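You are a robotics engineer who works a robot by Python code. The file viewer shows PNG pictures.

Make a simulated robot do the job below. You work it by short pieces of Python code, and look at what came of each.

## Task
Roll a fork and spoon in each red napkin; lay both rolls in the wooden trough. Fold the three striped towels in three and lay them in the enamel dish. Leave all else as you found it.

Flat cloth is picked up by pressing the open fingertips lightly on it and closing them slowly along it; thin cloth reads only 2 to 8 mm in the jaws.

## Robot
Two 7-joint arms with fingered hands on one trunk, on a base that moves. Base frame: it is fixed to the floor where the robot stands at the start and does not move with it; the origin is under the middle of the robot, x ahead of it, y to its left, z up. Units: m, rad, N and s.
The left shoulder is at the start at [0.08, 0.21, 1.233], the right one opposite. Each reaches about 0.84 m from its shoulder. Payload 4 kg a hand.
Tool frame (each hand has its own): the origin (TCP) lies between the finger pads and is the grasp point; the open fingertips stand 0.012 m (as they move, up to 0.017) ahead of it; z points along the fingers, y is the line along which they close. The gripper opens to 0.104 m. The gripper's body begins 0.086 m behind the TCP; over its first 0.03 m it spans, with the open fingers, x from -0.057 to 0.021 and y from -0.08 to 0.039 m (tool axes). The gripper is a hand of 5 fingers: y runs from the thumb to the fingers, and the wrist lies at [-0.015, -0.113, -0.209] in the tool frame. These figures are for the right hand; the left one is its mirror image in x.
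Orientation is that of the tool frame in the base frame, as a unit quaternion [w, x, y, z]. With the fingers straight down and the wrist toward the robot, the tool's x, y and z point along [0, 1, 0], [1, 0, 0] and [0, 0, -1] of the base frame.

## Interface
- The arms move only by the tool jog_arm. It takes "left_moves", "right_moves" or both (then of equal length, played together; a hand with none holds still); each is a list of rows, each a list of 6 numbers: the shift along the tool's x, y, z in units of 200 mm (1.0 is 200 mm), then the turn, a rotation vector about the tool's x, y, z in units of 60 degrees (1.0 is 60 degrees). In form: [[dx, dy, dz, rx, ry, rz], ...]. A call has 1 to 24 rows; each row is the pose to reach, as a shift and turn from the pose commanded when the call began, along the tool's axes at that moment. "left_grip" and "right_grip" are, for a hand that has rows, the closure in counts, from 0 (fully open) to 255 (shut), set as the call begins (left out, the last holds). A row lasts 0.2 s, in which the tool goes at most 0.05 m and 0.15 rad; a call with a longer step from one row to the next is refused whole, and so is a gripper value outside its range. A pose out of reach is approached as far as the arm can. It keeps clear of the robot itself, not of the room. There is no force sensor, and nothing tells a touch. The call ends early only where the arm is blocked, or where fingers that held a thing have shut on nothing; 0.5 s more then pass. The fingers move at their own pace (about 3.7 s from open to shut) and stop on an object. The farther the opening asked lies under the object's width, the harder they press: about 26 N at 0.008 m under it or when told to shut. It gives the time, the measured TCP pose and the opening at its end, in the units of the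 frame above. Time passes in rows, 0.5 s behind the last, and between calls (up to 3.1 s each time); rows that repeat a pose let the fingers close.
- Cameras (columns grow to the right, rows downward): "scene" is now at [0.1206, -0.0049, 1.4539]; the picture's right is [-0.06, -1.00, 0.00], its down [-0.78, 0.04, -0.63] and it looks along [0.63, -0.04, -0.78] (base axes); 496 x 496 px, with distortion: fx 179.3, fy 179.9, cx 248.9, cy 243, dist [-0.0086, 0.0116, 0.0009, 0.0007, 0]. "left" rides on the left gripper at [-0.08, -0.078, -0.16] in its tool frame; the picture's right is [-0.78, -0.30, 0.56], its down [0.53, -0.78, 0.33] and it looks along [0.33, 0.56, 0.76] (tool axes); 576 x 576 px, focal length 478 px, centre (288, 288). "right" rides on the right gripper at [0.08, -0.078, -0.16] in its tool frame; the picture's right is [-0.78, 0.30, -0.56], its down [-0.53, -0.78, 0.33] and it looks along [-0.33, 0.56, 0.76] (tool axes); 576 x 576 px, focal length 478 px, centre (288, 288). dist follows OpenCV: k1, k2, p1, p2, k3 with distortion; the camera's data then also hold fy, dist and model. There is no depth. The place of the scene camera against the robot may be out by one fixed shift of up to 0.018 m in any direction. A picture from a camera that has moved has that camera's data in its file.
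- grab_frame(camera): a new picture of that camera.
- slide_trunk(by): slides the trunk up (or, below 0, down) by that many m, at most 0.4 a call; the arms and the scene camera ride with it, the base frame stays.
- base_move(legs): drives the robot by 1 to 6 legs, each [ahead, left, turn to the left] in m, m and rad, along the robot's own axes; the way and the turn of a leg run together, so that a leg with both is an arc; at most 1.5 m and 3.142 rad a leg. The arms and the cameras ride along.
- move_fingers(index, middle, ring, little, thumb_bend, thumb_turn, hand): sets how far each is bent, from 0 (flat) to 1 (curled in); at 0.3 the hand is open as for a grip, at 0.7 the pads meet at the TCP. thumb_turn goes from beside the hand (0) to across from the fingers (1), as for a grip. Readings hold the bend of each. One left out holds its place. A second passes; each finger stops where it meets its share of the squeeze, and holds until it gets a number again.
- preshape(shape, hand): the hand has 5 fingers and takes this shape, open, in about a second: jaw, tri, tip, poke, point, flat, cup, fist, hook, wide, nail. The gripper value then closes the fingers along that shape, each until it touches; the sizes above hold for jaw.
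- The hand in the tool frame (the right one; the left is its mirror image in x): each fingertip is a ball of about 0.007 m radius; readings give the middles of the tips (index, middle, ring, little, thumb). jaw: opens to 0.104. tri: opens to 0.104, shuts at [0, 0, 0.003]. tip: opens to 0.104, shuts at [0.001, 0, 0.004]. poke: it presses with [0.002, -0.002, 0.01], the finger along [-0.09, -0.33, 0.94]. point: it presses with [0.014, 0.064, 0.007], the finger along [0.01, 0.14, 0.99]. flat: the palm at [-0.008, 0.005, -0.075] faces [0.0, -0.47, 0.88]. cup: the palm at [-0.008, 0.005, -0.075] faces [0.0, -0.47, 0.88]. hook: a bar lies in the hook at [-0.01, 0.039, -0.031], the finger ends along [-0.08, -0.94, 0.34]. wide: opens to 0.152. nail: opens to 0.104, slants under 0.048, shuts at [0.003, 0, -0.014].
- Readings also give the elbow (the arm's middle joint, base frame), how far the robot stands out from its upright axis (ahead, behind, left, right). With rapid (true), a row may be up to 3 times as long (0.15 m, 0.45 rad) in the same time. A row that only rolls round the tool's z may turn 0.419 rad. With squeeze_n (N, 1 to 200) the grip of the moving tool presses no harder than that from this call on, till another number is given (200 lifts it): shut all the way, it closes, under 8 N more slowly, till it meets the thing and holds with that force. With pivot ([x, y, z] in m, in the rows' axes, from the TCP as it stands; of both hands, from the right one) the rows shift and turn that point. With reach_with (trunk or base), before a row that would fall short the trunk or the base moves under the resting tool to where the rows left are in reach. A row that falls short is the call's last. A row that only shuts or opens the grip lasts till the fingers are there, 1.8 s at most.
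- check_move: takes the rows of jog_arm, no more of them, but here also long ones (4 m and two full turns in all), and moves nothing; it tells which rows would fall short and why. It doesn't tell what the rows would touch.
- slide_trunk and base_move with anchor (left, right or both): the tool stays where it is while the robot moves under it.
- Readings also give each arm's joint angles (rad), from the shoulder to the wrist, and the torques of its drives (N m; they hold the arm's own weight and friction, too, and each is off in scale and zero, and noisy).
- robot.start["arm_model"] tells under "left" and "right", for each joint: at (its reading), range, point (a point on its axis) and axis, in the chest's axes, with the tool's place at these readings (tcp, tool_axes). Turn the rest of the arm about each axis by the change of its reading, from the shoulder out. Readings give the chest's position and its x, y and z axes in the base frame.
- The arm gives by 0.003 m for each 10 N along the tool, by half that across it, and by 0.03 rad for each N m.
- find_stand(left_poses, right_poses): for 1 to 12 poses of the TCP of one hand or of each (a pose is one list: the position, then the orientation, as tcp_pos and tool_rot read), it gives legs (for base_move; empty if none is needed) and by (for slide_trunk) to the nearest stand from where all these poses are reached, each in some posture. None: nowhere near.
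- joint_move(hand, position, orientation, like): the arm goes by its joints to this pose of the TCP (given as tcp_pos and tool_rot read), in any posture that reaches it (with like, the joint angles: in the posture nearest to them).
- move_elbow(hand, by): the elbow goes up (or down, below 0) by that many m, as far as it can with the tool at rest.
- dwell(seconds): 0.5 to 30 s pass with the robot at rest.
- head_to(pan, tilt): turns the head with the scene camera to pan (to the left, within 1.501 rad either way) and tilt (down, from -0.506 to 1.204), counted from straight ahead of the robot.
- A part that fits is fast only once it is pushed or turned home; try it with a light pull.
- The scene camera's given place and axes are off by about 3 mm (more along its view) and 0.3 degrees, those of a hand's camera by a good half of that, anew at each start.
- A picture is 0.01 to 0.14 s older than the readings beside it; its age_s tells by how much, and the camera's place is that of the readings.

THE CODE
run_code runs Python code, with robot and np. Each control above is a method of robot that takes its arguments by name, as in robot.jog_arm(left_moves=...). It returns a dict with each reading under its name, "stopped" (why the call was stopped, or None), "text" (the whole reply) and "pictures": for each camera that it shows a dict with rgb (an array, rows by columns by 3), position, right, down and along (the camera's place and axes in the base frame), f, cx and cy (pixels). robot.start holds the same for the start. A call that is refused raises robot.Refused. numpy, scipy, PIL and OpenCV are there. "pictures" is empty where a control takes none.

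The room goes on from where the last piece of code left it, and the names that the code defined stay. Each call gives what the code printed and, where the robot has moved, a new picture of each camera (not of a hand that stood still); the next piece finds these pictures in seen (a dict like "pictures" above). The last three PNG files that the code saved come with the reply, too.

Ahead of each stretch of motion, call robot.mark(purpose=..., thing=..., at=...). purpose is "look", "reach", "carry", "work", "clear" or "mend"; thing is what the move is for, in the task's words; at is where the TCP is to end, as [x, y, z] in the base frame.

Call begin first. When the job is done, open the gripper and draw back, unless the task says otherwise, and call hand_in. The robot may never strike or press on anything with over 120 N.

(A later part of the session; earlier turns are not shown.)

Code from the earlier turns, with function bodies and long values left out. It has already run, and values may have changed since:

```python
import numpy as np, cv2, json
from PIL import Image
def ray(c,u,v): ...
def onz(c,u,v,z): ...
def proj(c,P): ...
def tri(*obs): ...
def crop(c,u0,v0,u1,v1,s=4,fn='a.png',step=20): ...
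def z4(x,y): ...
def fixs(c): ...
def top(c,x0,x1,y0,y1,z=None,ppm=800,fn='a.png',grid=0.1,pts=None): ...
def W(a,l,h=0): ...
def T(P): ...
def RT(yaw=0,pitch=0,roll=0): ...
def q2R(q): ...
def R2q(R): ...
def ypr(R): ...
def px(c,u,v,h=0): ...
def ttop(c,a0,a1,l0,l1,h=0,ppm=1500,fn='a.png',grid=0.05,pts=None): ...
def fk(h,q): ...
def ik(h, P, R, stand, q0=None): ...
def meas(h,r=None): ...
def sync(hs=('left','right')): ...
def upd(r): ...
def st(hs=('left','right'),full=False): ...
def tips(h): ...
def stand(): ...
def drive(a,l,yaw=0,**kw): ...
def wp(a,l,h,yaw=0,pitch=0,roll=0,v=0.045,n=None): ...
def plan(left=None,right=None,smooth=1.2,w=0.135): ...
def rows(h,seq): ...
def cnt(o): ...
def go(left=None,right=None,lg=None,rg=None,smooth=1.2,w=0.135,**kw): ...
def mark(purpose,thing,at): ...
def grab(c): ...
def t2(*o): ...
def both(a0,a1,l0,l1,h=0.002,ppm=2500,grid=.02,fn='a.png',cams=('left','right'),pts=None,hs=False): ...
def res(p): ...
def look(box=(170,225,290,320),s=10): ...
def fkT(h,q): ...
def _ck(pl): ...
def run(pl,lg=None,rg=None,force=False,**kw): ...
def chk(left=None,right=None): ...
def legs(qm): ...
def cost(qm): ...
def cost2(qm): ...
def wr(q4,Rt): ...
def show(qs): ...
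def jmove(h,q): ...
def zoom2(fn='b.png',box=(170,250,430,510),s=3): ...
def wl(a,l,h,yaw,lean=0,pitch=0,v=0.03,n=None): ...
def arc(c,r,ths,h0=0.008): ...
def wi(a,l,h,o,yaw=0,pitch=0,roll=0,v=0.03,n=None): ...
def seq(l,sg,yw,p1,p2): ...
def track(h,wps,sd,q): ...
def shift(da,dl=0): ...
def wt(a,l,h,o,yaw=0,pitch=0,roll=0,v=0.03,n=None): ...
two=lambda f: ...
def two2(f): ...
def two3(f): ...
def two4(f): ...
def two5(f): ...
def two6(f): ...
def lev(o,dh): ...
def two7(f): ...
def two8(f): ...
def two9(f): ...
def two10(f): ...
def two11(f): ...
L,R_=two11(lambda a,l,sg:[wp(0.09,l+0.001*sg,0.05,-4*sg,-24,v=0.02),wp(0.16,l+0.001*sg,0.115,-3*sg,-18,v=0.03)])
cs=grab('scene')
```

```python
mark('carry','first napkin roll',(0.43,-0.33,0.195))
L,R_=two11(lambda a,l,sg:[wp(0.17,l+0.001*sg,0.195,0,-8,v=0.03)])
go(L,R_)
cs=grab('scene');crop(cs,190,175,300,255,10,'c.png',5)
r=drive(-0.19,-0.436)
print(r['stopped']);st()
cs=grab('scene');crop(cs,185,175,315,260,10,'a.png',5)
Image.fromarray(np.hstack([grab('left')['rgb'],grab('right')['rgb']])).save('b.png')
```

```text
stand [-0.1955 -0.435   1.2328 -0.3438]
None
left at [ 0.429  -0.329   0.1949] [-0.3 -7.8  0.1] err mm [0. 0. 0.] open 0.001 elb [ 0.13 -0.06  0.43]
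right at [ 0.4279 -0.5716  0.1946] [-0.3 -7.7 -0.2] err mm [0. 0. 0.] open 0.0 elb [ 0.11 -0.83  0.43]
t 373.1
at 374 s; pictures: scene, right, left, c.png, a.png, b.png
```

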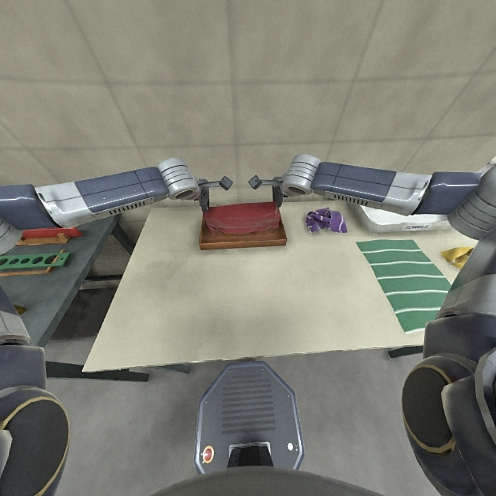

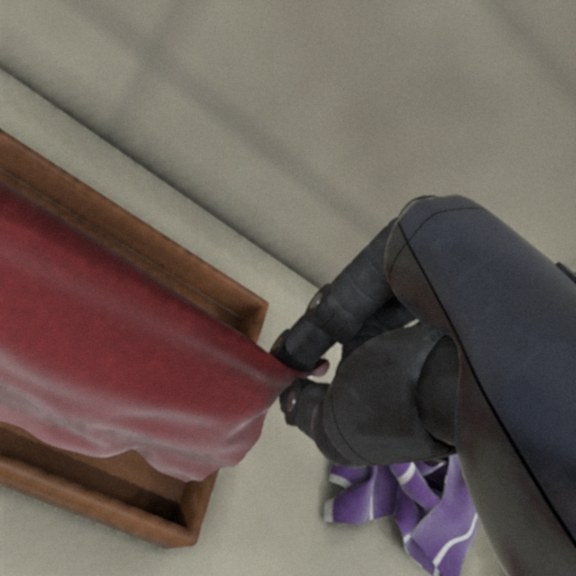

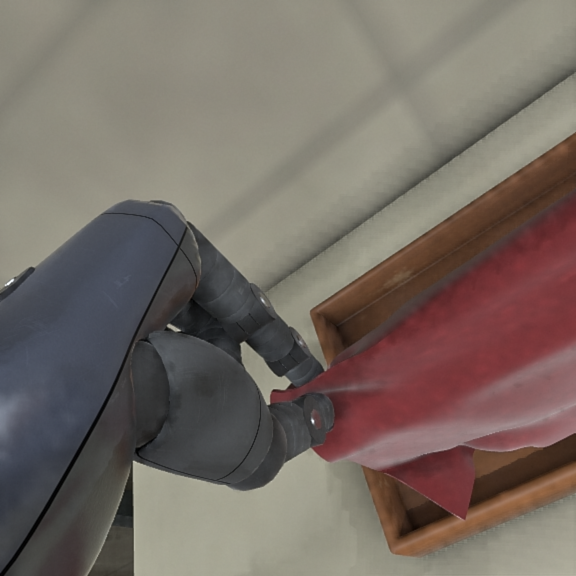

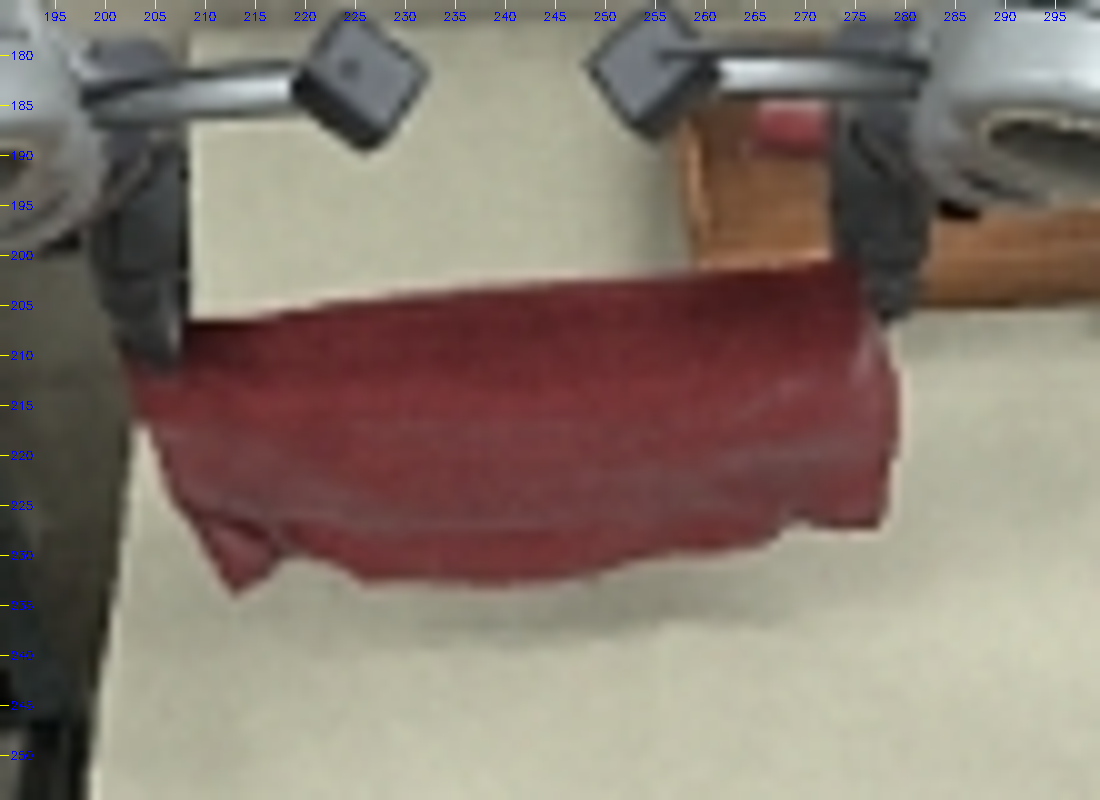

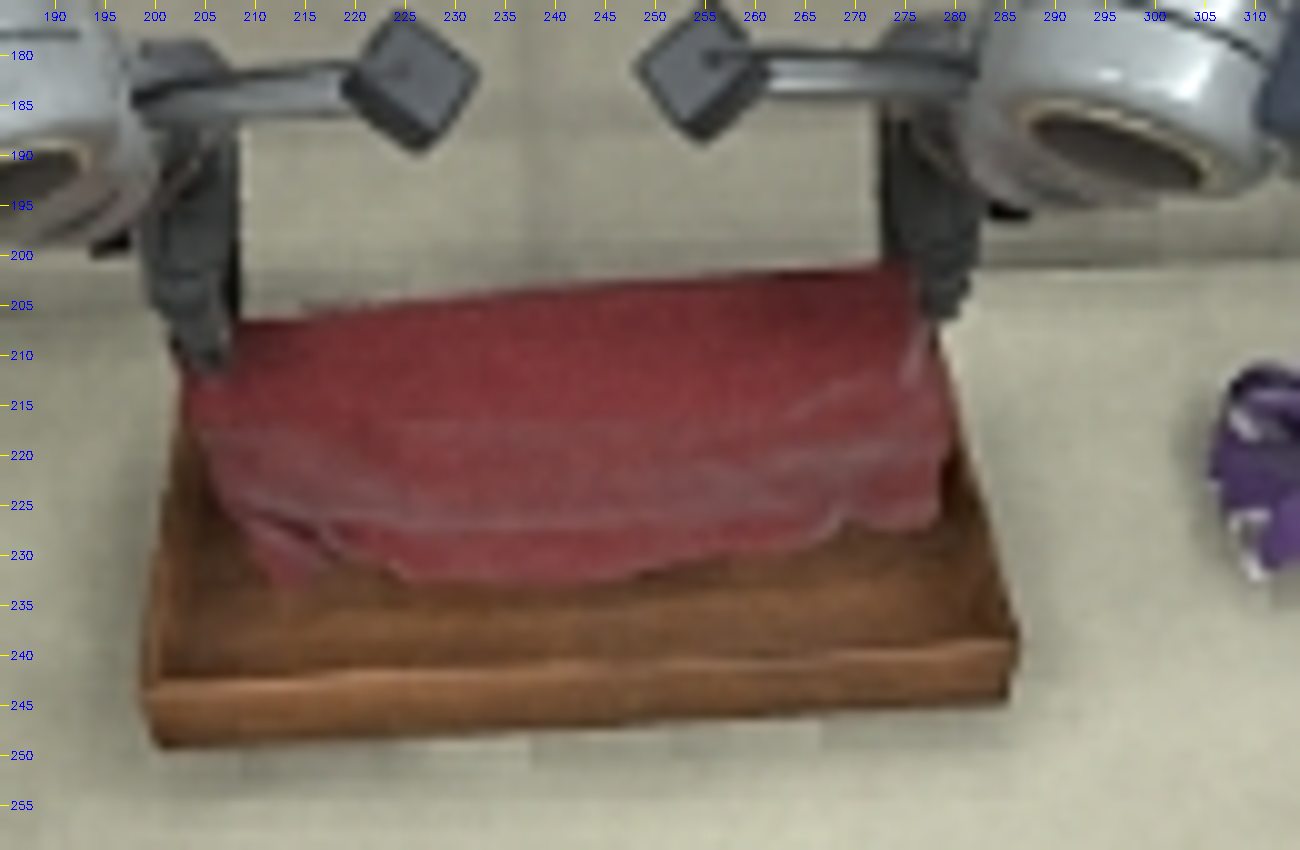

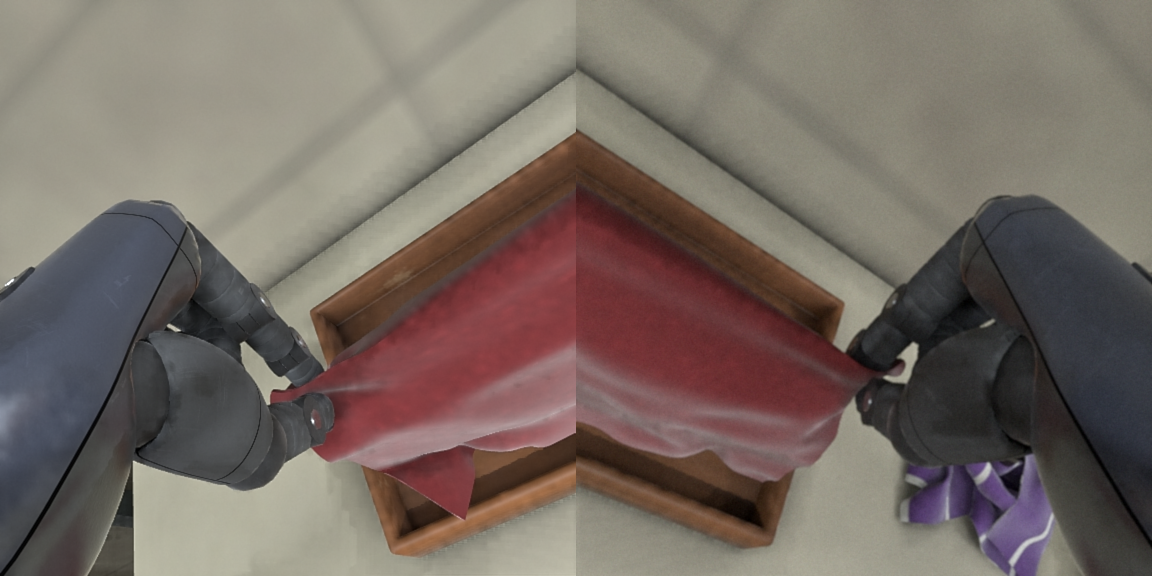

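```python
cl=grab('left');cr=grab('right')
print('ear',t2((cl,465,519),(cs,213,234)))
print('Rcorner',t2((cr,190,482),(cs,277.5,227)))
print('notch',t2((cr,133,450),(cs,268.5,226.7)),t2((cl,472,449),(cs,218,230)))
for h in (0.06,0.07,0.08,0.09,0.1): print(h,px(cs,238,233,h),px(cl,576,433,h),px(cr,0,418,h))
print('trough',px(cl,311,311,0.04),px(cl,392,549,0.04),px(cr,268,302,0.04),px(cr,196,541,0.04))
```

```text
ear (array([ 0.3777, -0.3439,  0.1095]), [0.0003, 0.0003])
Rcorner (array([ 0.4065, -0.5868,  0.1011]), [0.0007, 0.0007])
notch (array([ 0.4085, -0.5522,  0.1026]), [0.0006, 0.0006]) (array([ 0.406 , -0.359 ,  0.0994]), [0.0001, 0.0001])
0.06 [ 0.4216 -0.4334  0.06  ] [ 0.4038 -0.4019  0.06  ] [ 0.4092 -0.4939  0.06  ]
0.07 [ 0.4126 -0.4336  0.07  ] [ 0.4012 -0.4021  0.07  ] [ 0.4064 -0.4937  0.07  ]
0.08 [ 0.4036 -0.4339  0.08  ] [ 0.3986 -0.4023  0.08  ] [ 0.4036 -0.4936  0.08  ]
0.09 [ 0.3946 -0.4342  0.09  ] [ 0.396  -0.4026  0.09  ] [ 0.4008 -0.4934  0.09  ]
0.1 [ 0.3855 -0.4344  0.1   ] [ 0.3934 -0.4028  0.1   ] [ 0.398  -0.4932  0.1   ]
trough [ 0.5845 -0.2757  0.04  ] [ 0.3922 -0.2761  0.04  ] [ 0.5912 -0.6265  0.04  ] [ 0.396  -0.6292  0.04  ]
at 374 s; pictures: none, as the robot has not moved
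```

```python
mark('carry','first napkin roll',(0.483,-0.33,0.07))
def two12(f): return f(-0.331,1),f(-0.573,-1)
L,R_=two12(lambda l,sg:[wp(0.52,l,0.18,0,-12,v=0.04),wp(0.562,l,0.155,0,-15,v=0.025),wp(0.556,l,0.133,0,-15,v=0.015),wp(0.522,l,0.102,0,-10,v=0.018),wp(0.489,l,0.075,0,-3,v=0.018)])
chk(L,R_)
go(L,R_)
st()
cs=grab('scene');crop(cs,185,185,315,260,10,'a.png',5)
Image.fromarray(np.hstack([grab('left')['rgb'],grab('right')['rgb']])).save('b.png')
```

```text
12 rows: every row is in reach
left at [ 0.4888 -0.3312  0.0752] [ 0.1 -2.8 -0.1] err mm [-0.2 -0.2  0.2] open 0.0008 elb [ 0.16 -0.11  0.35]
right at [ 0.4892 -0.5725  0.075 ] [-0.2 -3.1  0.3] err mm [0.2 0.5 0. ] open 0.0 elb [ 0.15 -0.79  0.36]
t 376.7
at 377 s; pictures: scene, right, left, a.png, b.png
```

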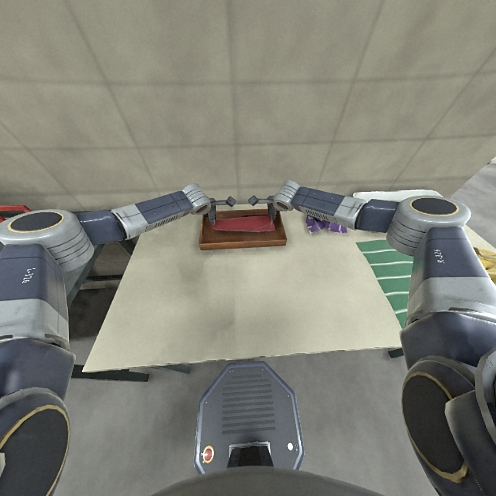

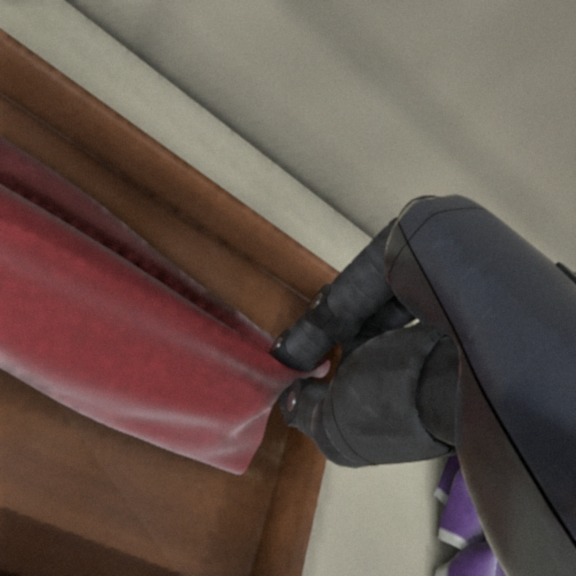

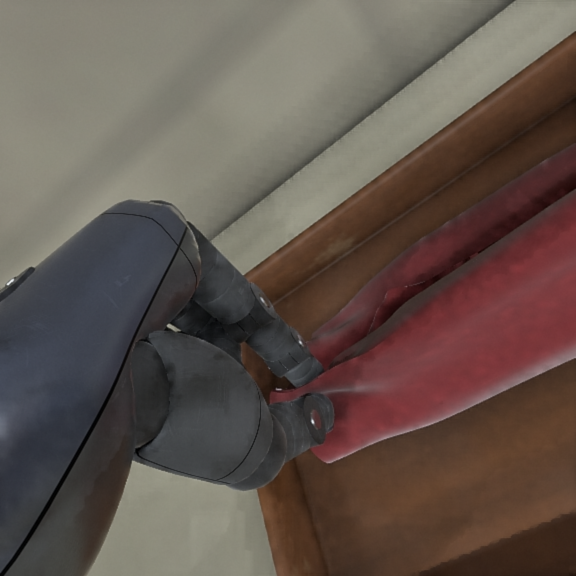

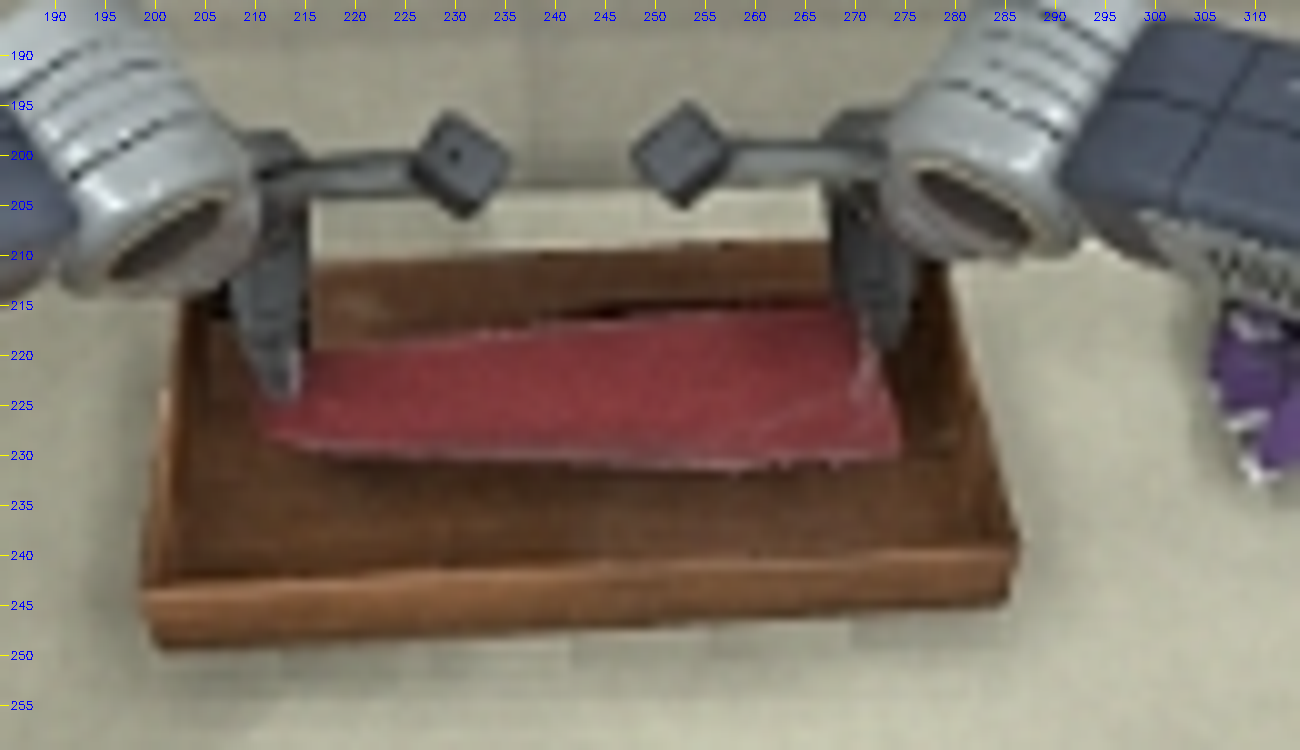

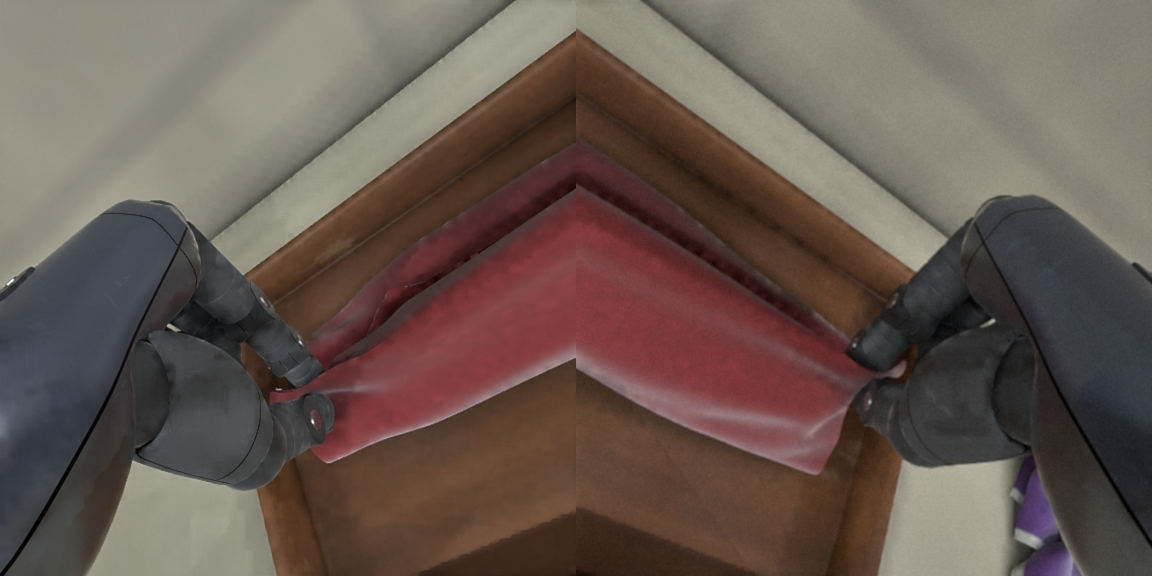

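```python
mark('carry','first napkin roll',(0.484,-0.331,0.036))
L,R_=two12(lambda l,sg:[wp(0.482,l,0.056,0,4,v=0.012),wp(0.484,l,0.037,0,10,v=0.01)])
go(L,R_)
st()
cs=grab('scene');crop(cs,185,185,315,260,10,'a.png',5)
both(0.38,0.62,-0.64,-0.26,0.025,1700,0.02,'b.png',hs=True)
```

```text
left at [ 0.4844 -0.3313  0.0367] [ 0.2  9.7 -0.2] err mm [ 0.4 -0.3 -0.3] open 0.0008 elb [ 0.17 -0.14  0.33]
right at [ 0.484  -0.5725  0.0368] [-0.2 10.1  0.2] err mm [ 0.   0.5 -0.2] open 0.0 elb [ 0.16 -0.75  0.34]
t 378.1
at 378 s; pictures: scene, right, left, a.png, b.png
```

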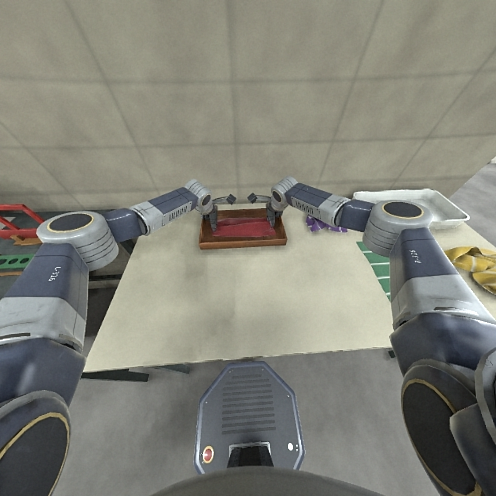

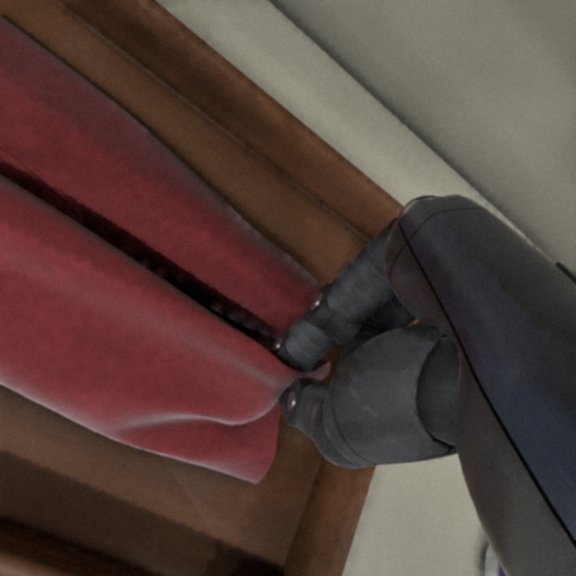

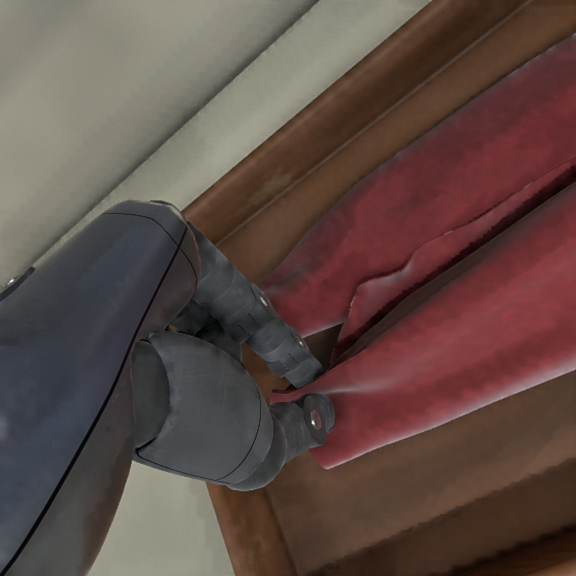

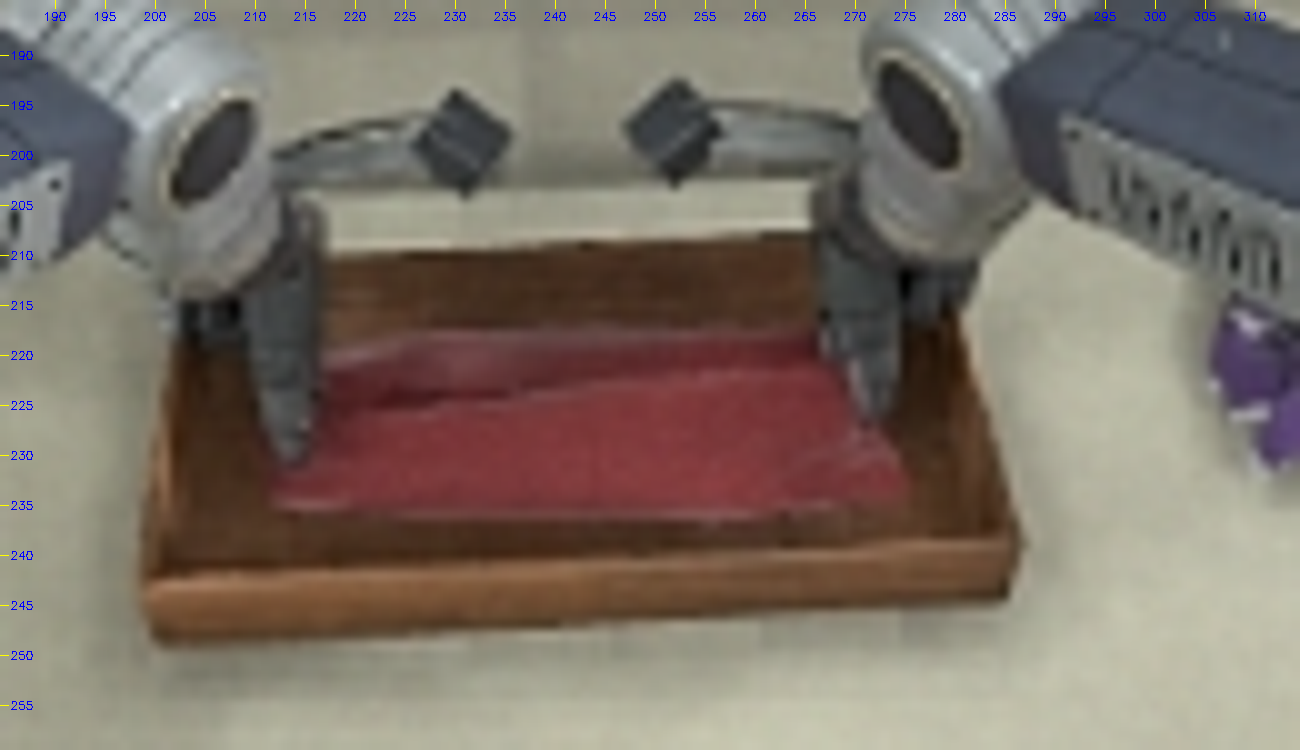

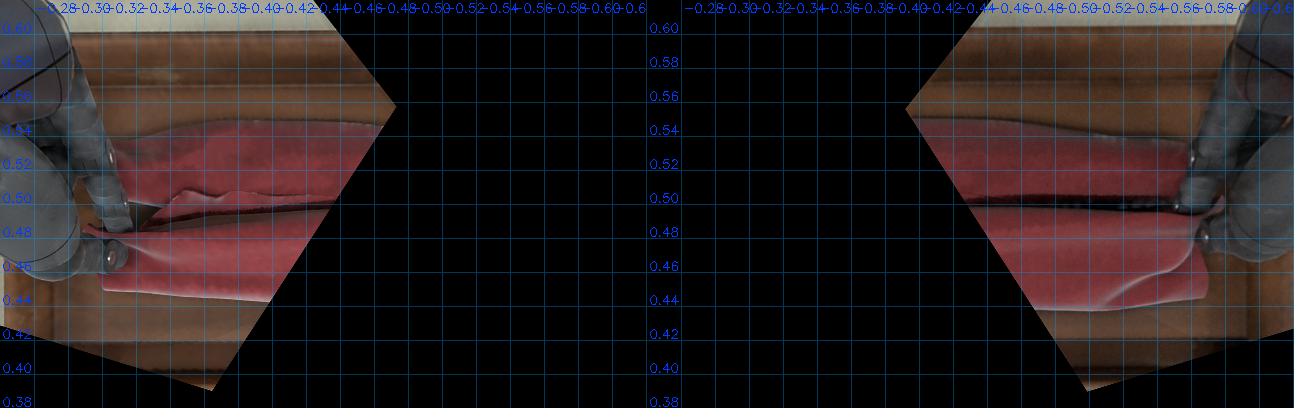

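```python
mark('clear','first napkin roll',(0.46,-0.331,0.11))
L,R_=two12(lambda l,sg:[wp(0.482,l,0.037,0,8,n=3.5),wp(0.481,l,0.06,0,5,n=2.5),wp(0.455,l,0.11,0,0,n=2.5)])
go(L,R_,lg=0.02,rg=0.02,smooth=0.7)
st()
cs=grab('scene');crop(cs,185,185,315,260,10,'a.png',5)
both(0.38,0.62,-0.64,-0.26,0.025,1700,0.02,'b.png',hs=True)
```

```text
left at [ 0.4551 -0.3305  0.1105] [ 0.3 -0.2 -0.2] err mm [0.1 0.5 0.5] open 0.0198 elb [ 0.15 -0.09  0.38]
right at [ 0.455  -0.5727  0.1106] [-0.3  0.  -0.2] err mm [-0.   0.3  0.6] open 0.0205 elb [ 0.14 -0.8   0.38]
t 380.6
at 381 s; pictures: scene, right, left, a.png, b.png
```

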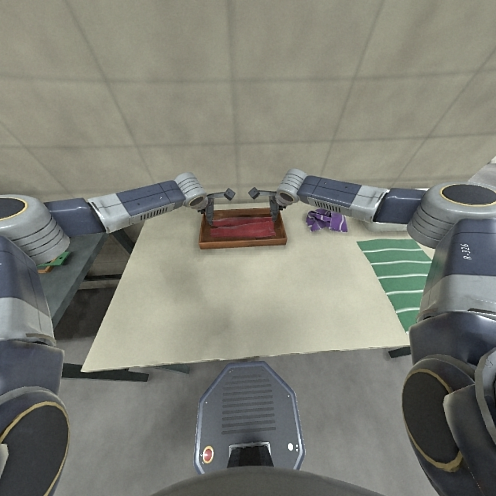

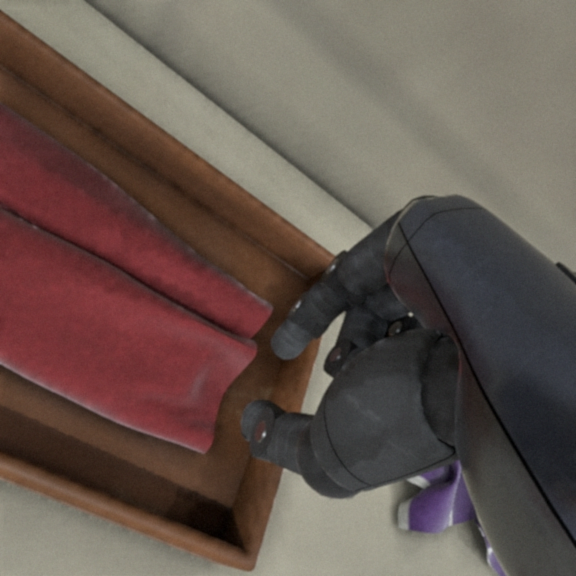

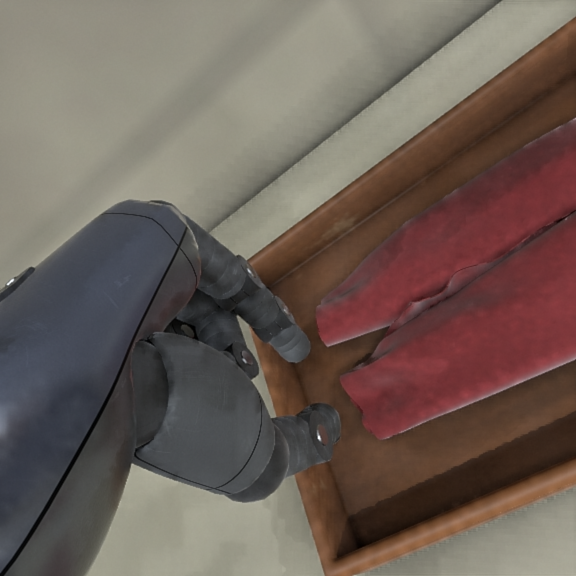

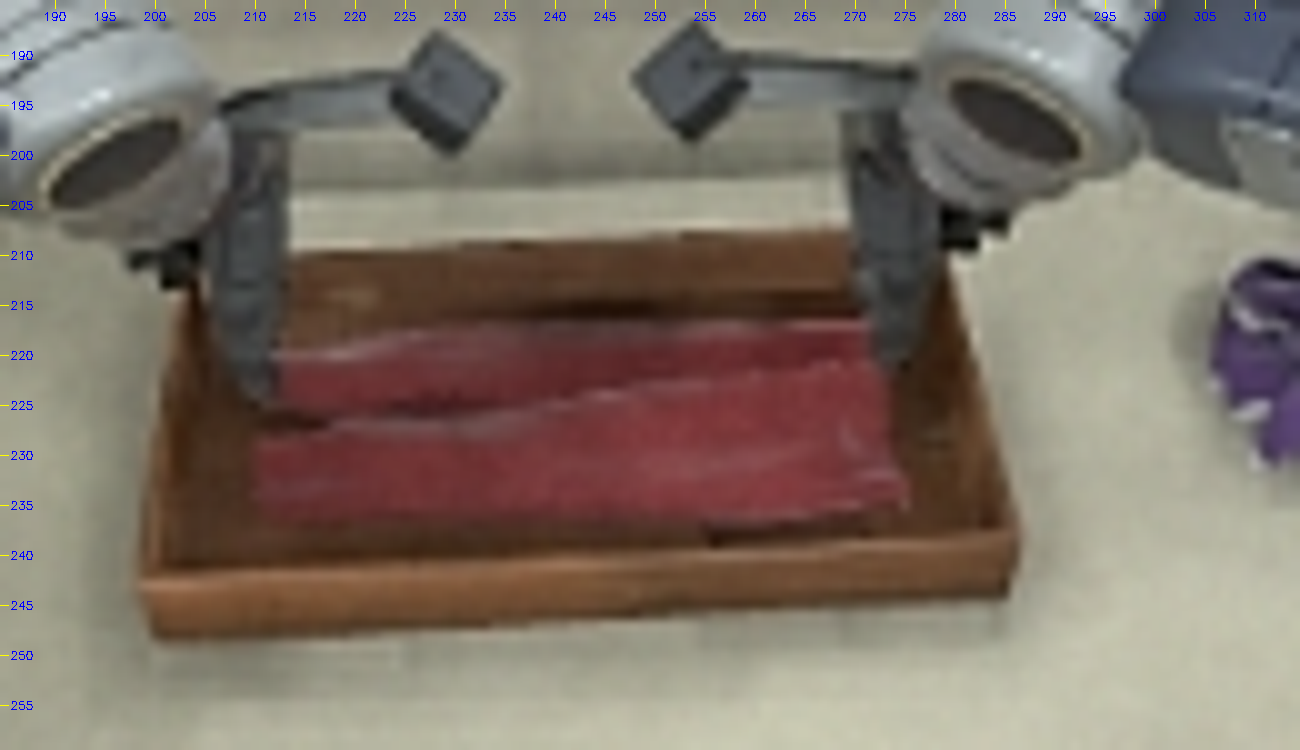

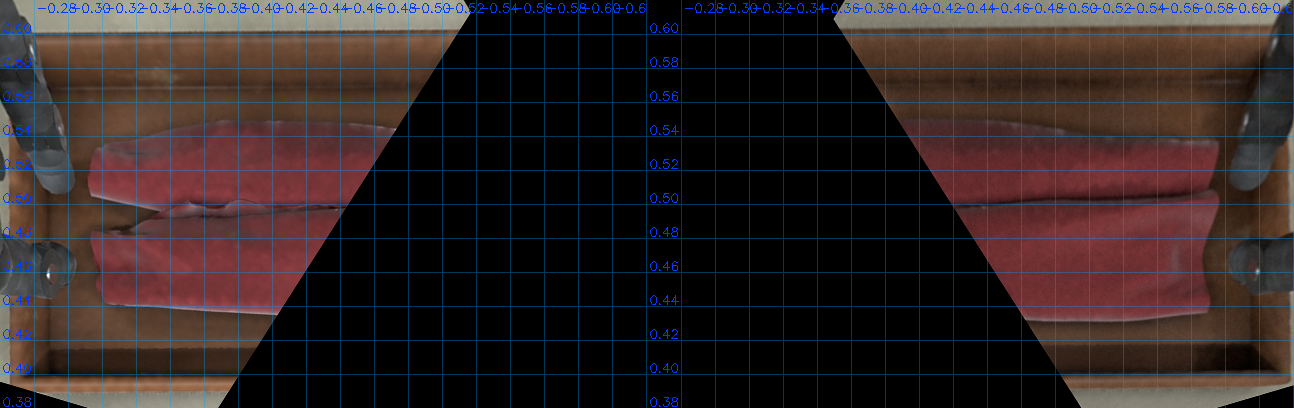

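```python
mark('reach','green striped towel',(0.18,-0.95,0.11))
r=drive(-0.475,-1.057)
print(r['stopped']);st()
cs=grab('scene');ttop(cs,-0.05,0.72,-1.5,-0.7,0.0,1400,'a.png',0.05)
Image.fromarray(np.hstack([grab('left')['rgb'],grab('right')['rgb']])).save('b.png')
```

```text
stand [-0.4666 -1.05    1.2283 -0.1146]
None
left at [ 0.1826 -0.9406  0.1102] [ 0.4 -0.2 -0.2] err mm [0. 0. 0.] open 0.0198 elb [-0.12 -0.7   0.38]
right at [ 0.1833 -1.1825  0.1099] [0.1 0.2 0. ] err mm [0. 0. 0.] open 0.0205 elb [-0.13 -1.41  0.38]
t 384.9
at 385 s; pictures: scene, right, left, a.png, b.png
```

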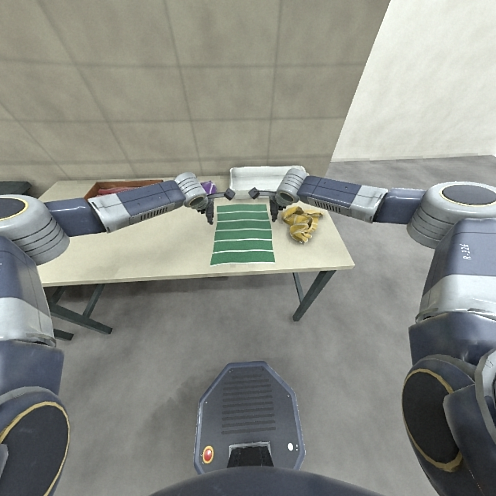

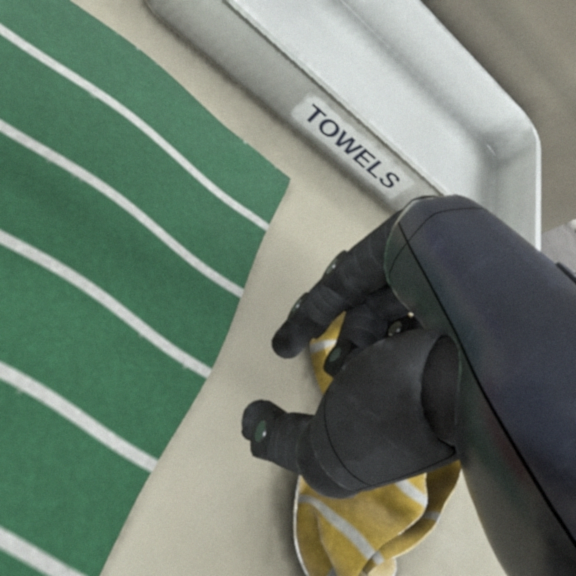

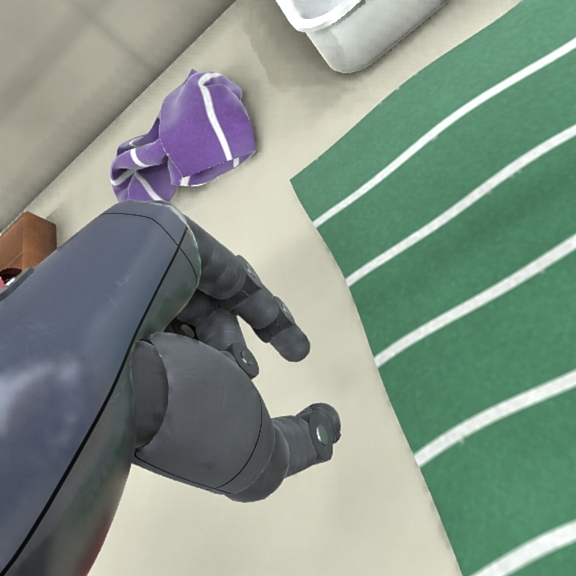

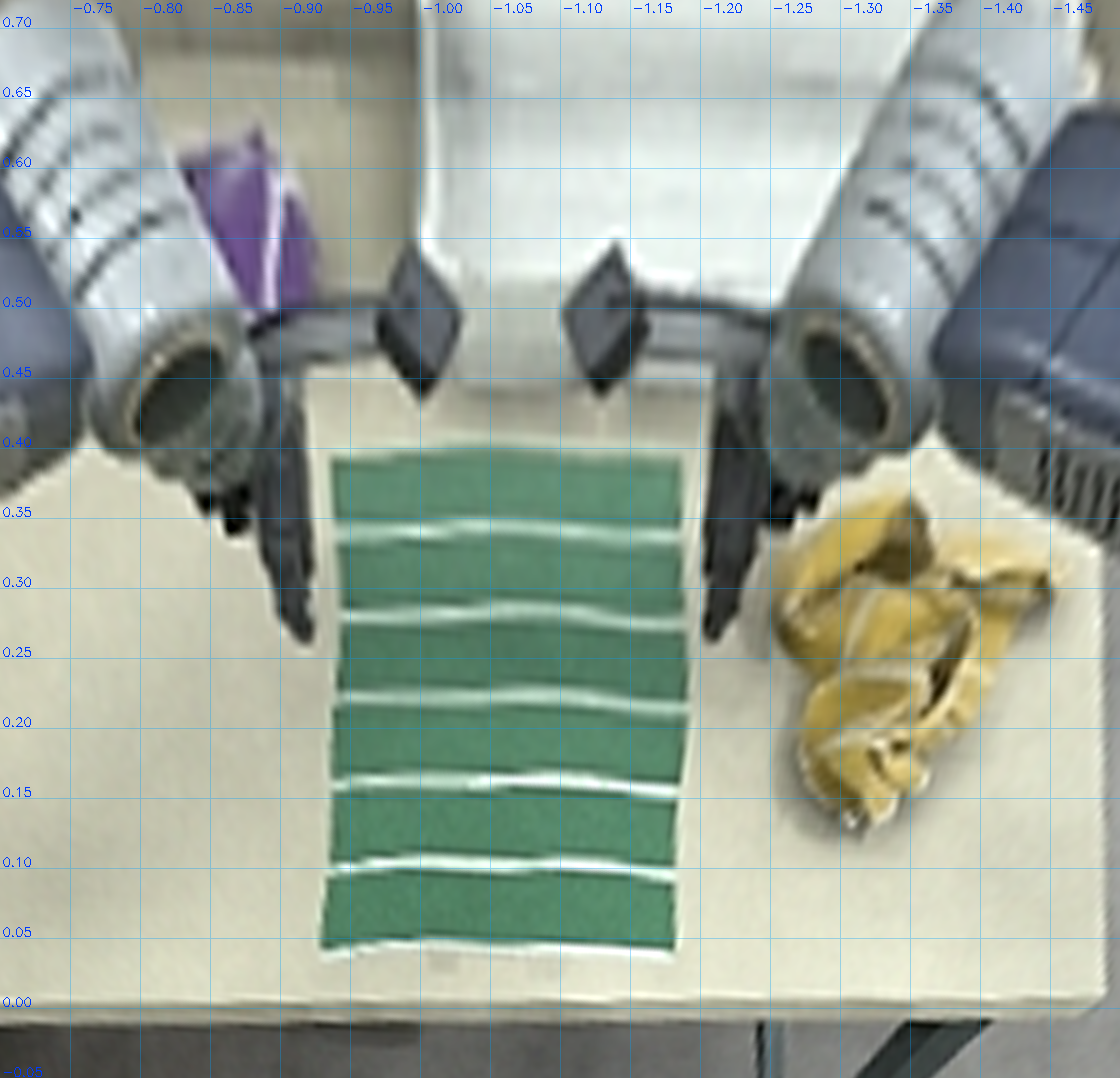

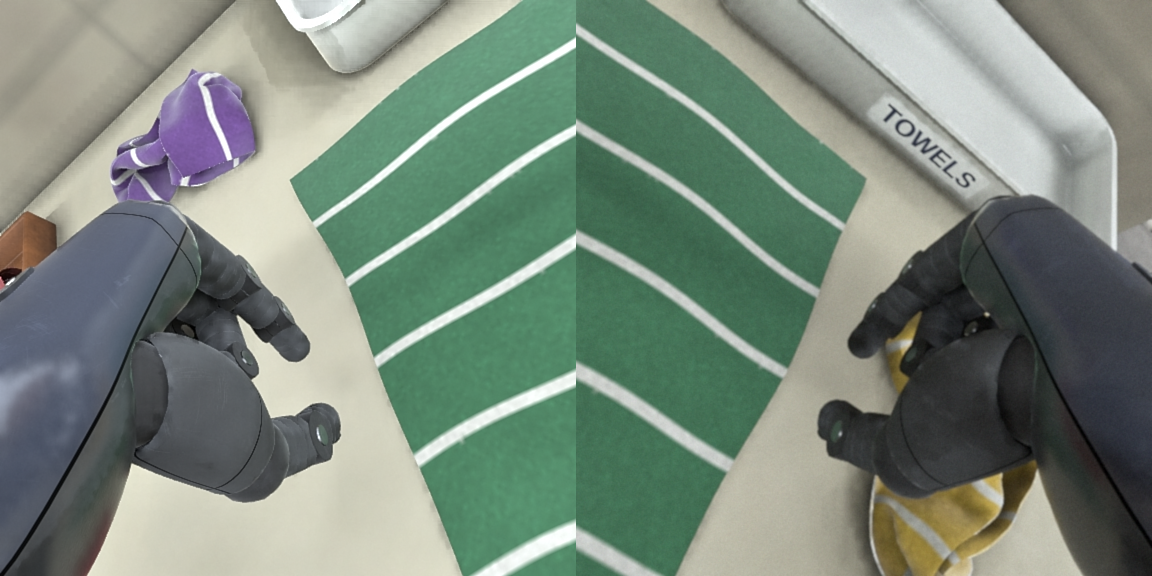

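```python
cl=grab('left');cr=grab('right')
ims=[ttop(c,0.38,0.7,-1.46,-0.95,h,1300,None,0.02) for h in (0.0,0.06) for c in (cl,cr)]
Image.fromarray(np.vstack([np.hstack(ims[:2]),np.hstack(ims[2:])])).save('a.png')
crop(cl,0,200,100,320,7,'b.png',10)
crop(cs,220,155,320,210,12,'c.png',5)
```

```text
at 385 s; pictures: a.png, b.png, c.png
```

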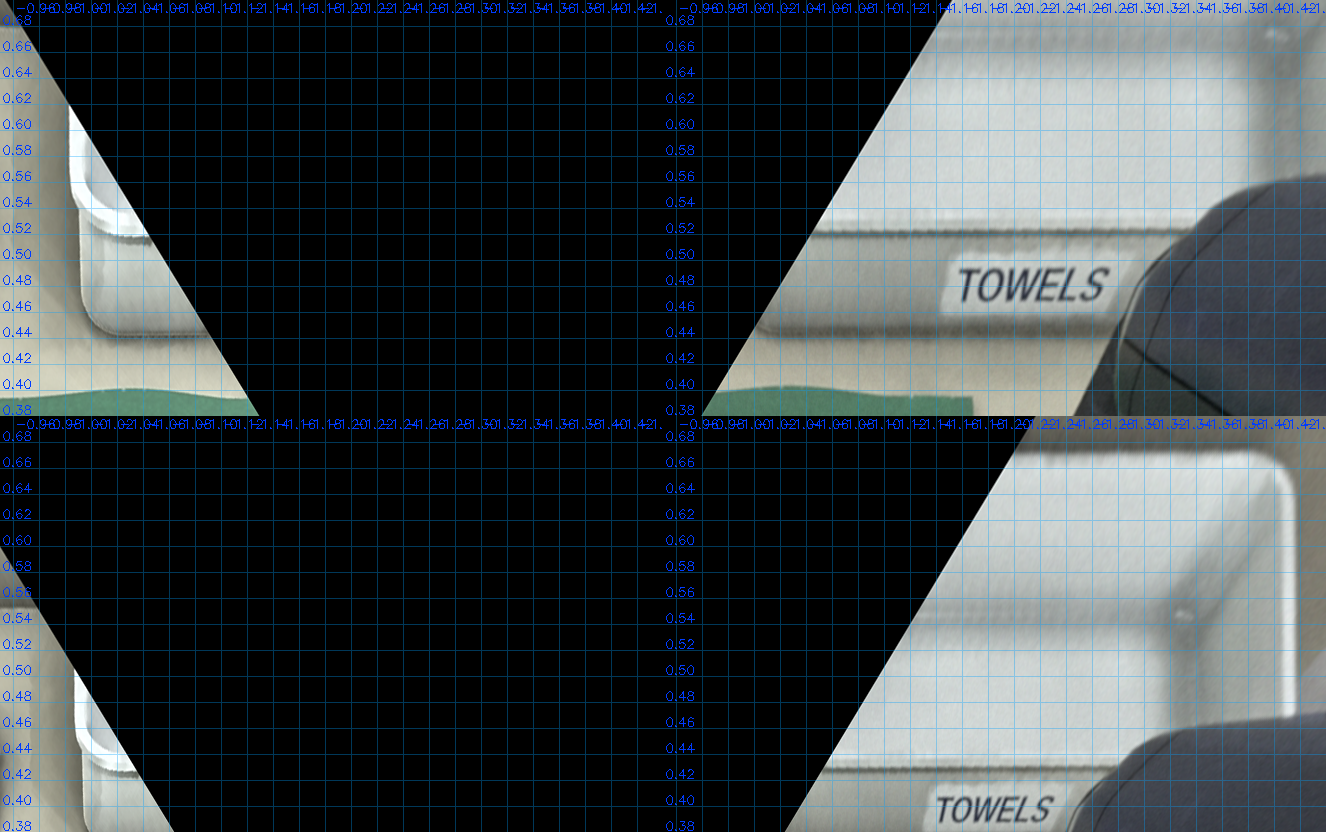

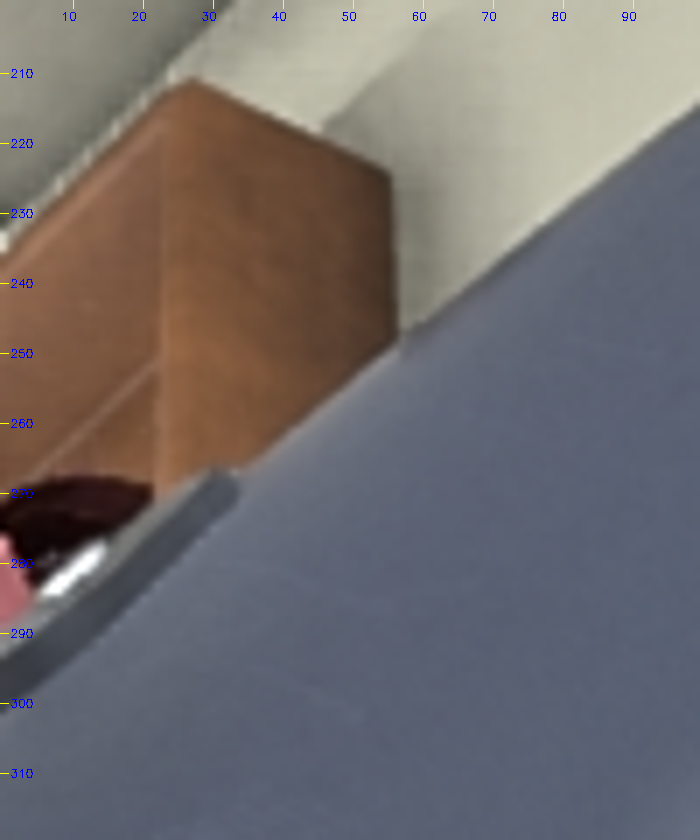

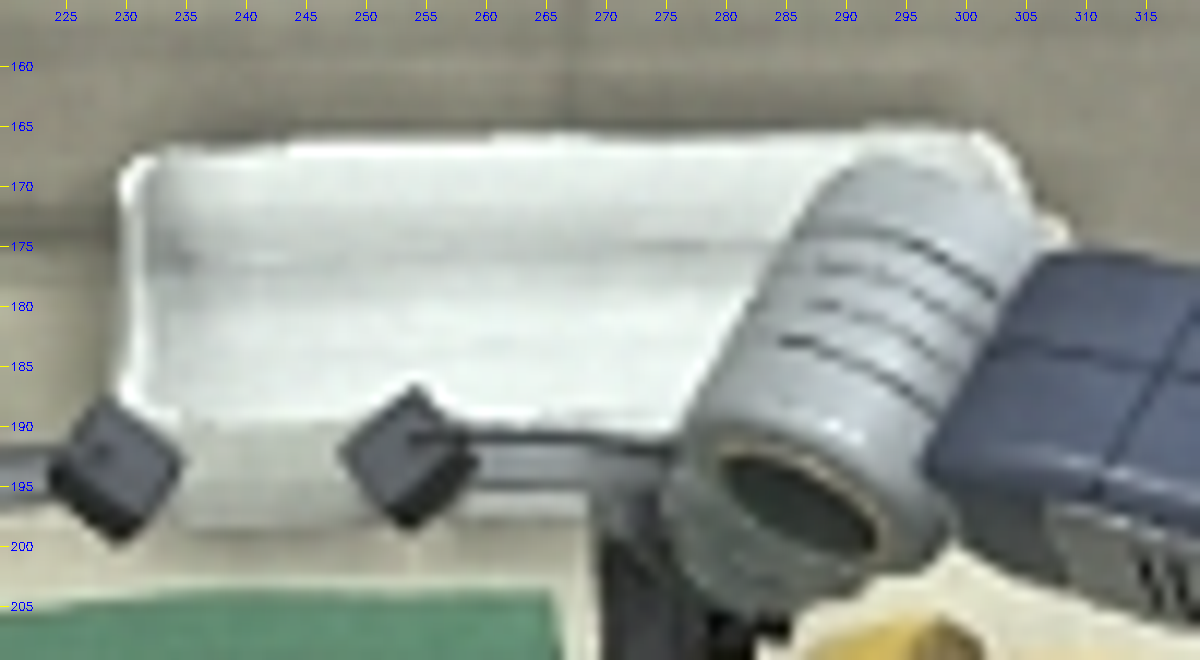

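```python
mark('reach','green striped towel, near edge',(0.02,-0.94,0.0))
twoG=lambda f:(f(-0.950,1),f(-1.163,-1))
L,R_=twoG(lambda l,sg:[wp(0.08,l+0.01*sg,0.10,-10*sg,-15,v=0.04),wi(0.04,l,0.075,0.088,-15*sg,-32,v=0.03),wi(0.06,l,0.03,0.088,-15*sg,-32,v=0.02)])
L2,R2=twoG(lambda l,sg:[wi(0.06,l,0.0035,0.088,-15*sg,-32),wi(0.0,l,0.0035,0.088,-15*sg,-32)])
chk(L+L2,R_+R2)
go(L,R_,lg=0.088,rg=0.088)
st(full=True)
both(-0.03,0.15,-1.22,-0.9,0.001,2000,0.02,'a.png',hs=True)
```

```text
13 rows: every row is in reach
left at [ 0.016  -0.9387  0.0069] [-15.  -31.9  -0.1] err mm [-0.6 -0.4  0.3] open 0.0902 elb [-0.27 -0.6   0.23]
   q [1.056, 1.011, -2.297, 1.855, -0.667, -0.857, 1.796] 
   tq [-0.01, 10.99, 5.6, 5.98, -0.6, -0.22, 0.03] 
   bend [0.35, 0.93, 0.95, 0.96, 0.36, 0.98] 
   tips [[0.0599, -0.9508, 0.0297], [-0.009, -0.9227, 0.0449], [-0.0109, -0.9057, 0.0498], [-0.0126, -0.8939, 0.0548], [-0.025, -0.9281, -0.0231]]
right at [ 0.0167 -1.1744  0.0058] [ 14.9 -32.2   0. ] err mm [ 0.1  0.3 -0.8] open 0.0892 elb [-0.31 -1.5   0.22]
   q [1.18, 0.967, -2.288, 1.854, -0.7, -0.757, 1.733] 
   tq [0.04, 7.0, 3.83, 4.86, -0.78, -0.26, -0.03] 
   bend [0.36, 0.93, 0.95, 0.96, 0.36, 0.98] 
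   tips [[0.0604, -1.1631, 0.0294], [-0.0084, -1.1902, 0.0428], [-0.0106, -1.2081, 0.0487], [-0.0133, -1.2207, 0.0533], [-0.0242, -1.1854, -0.0244]]
t 387.4
at 387 s; pictures: scene, right, left, a.png
```

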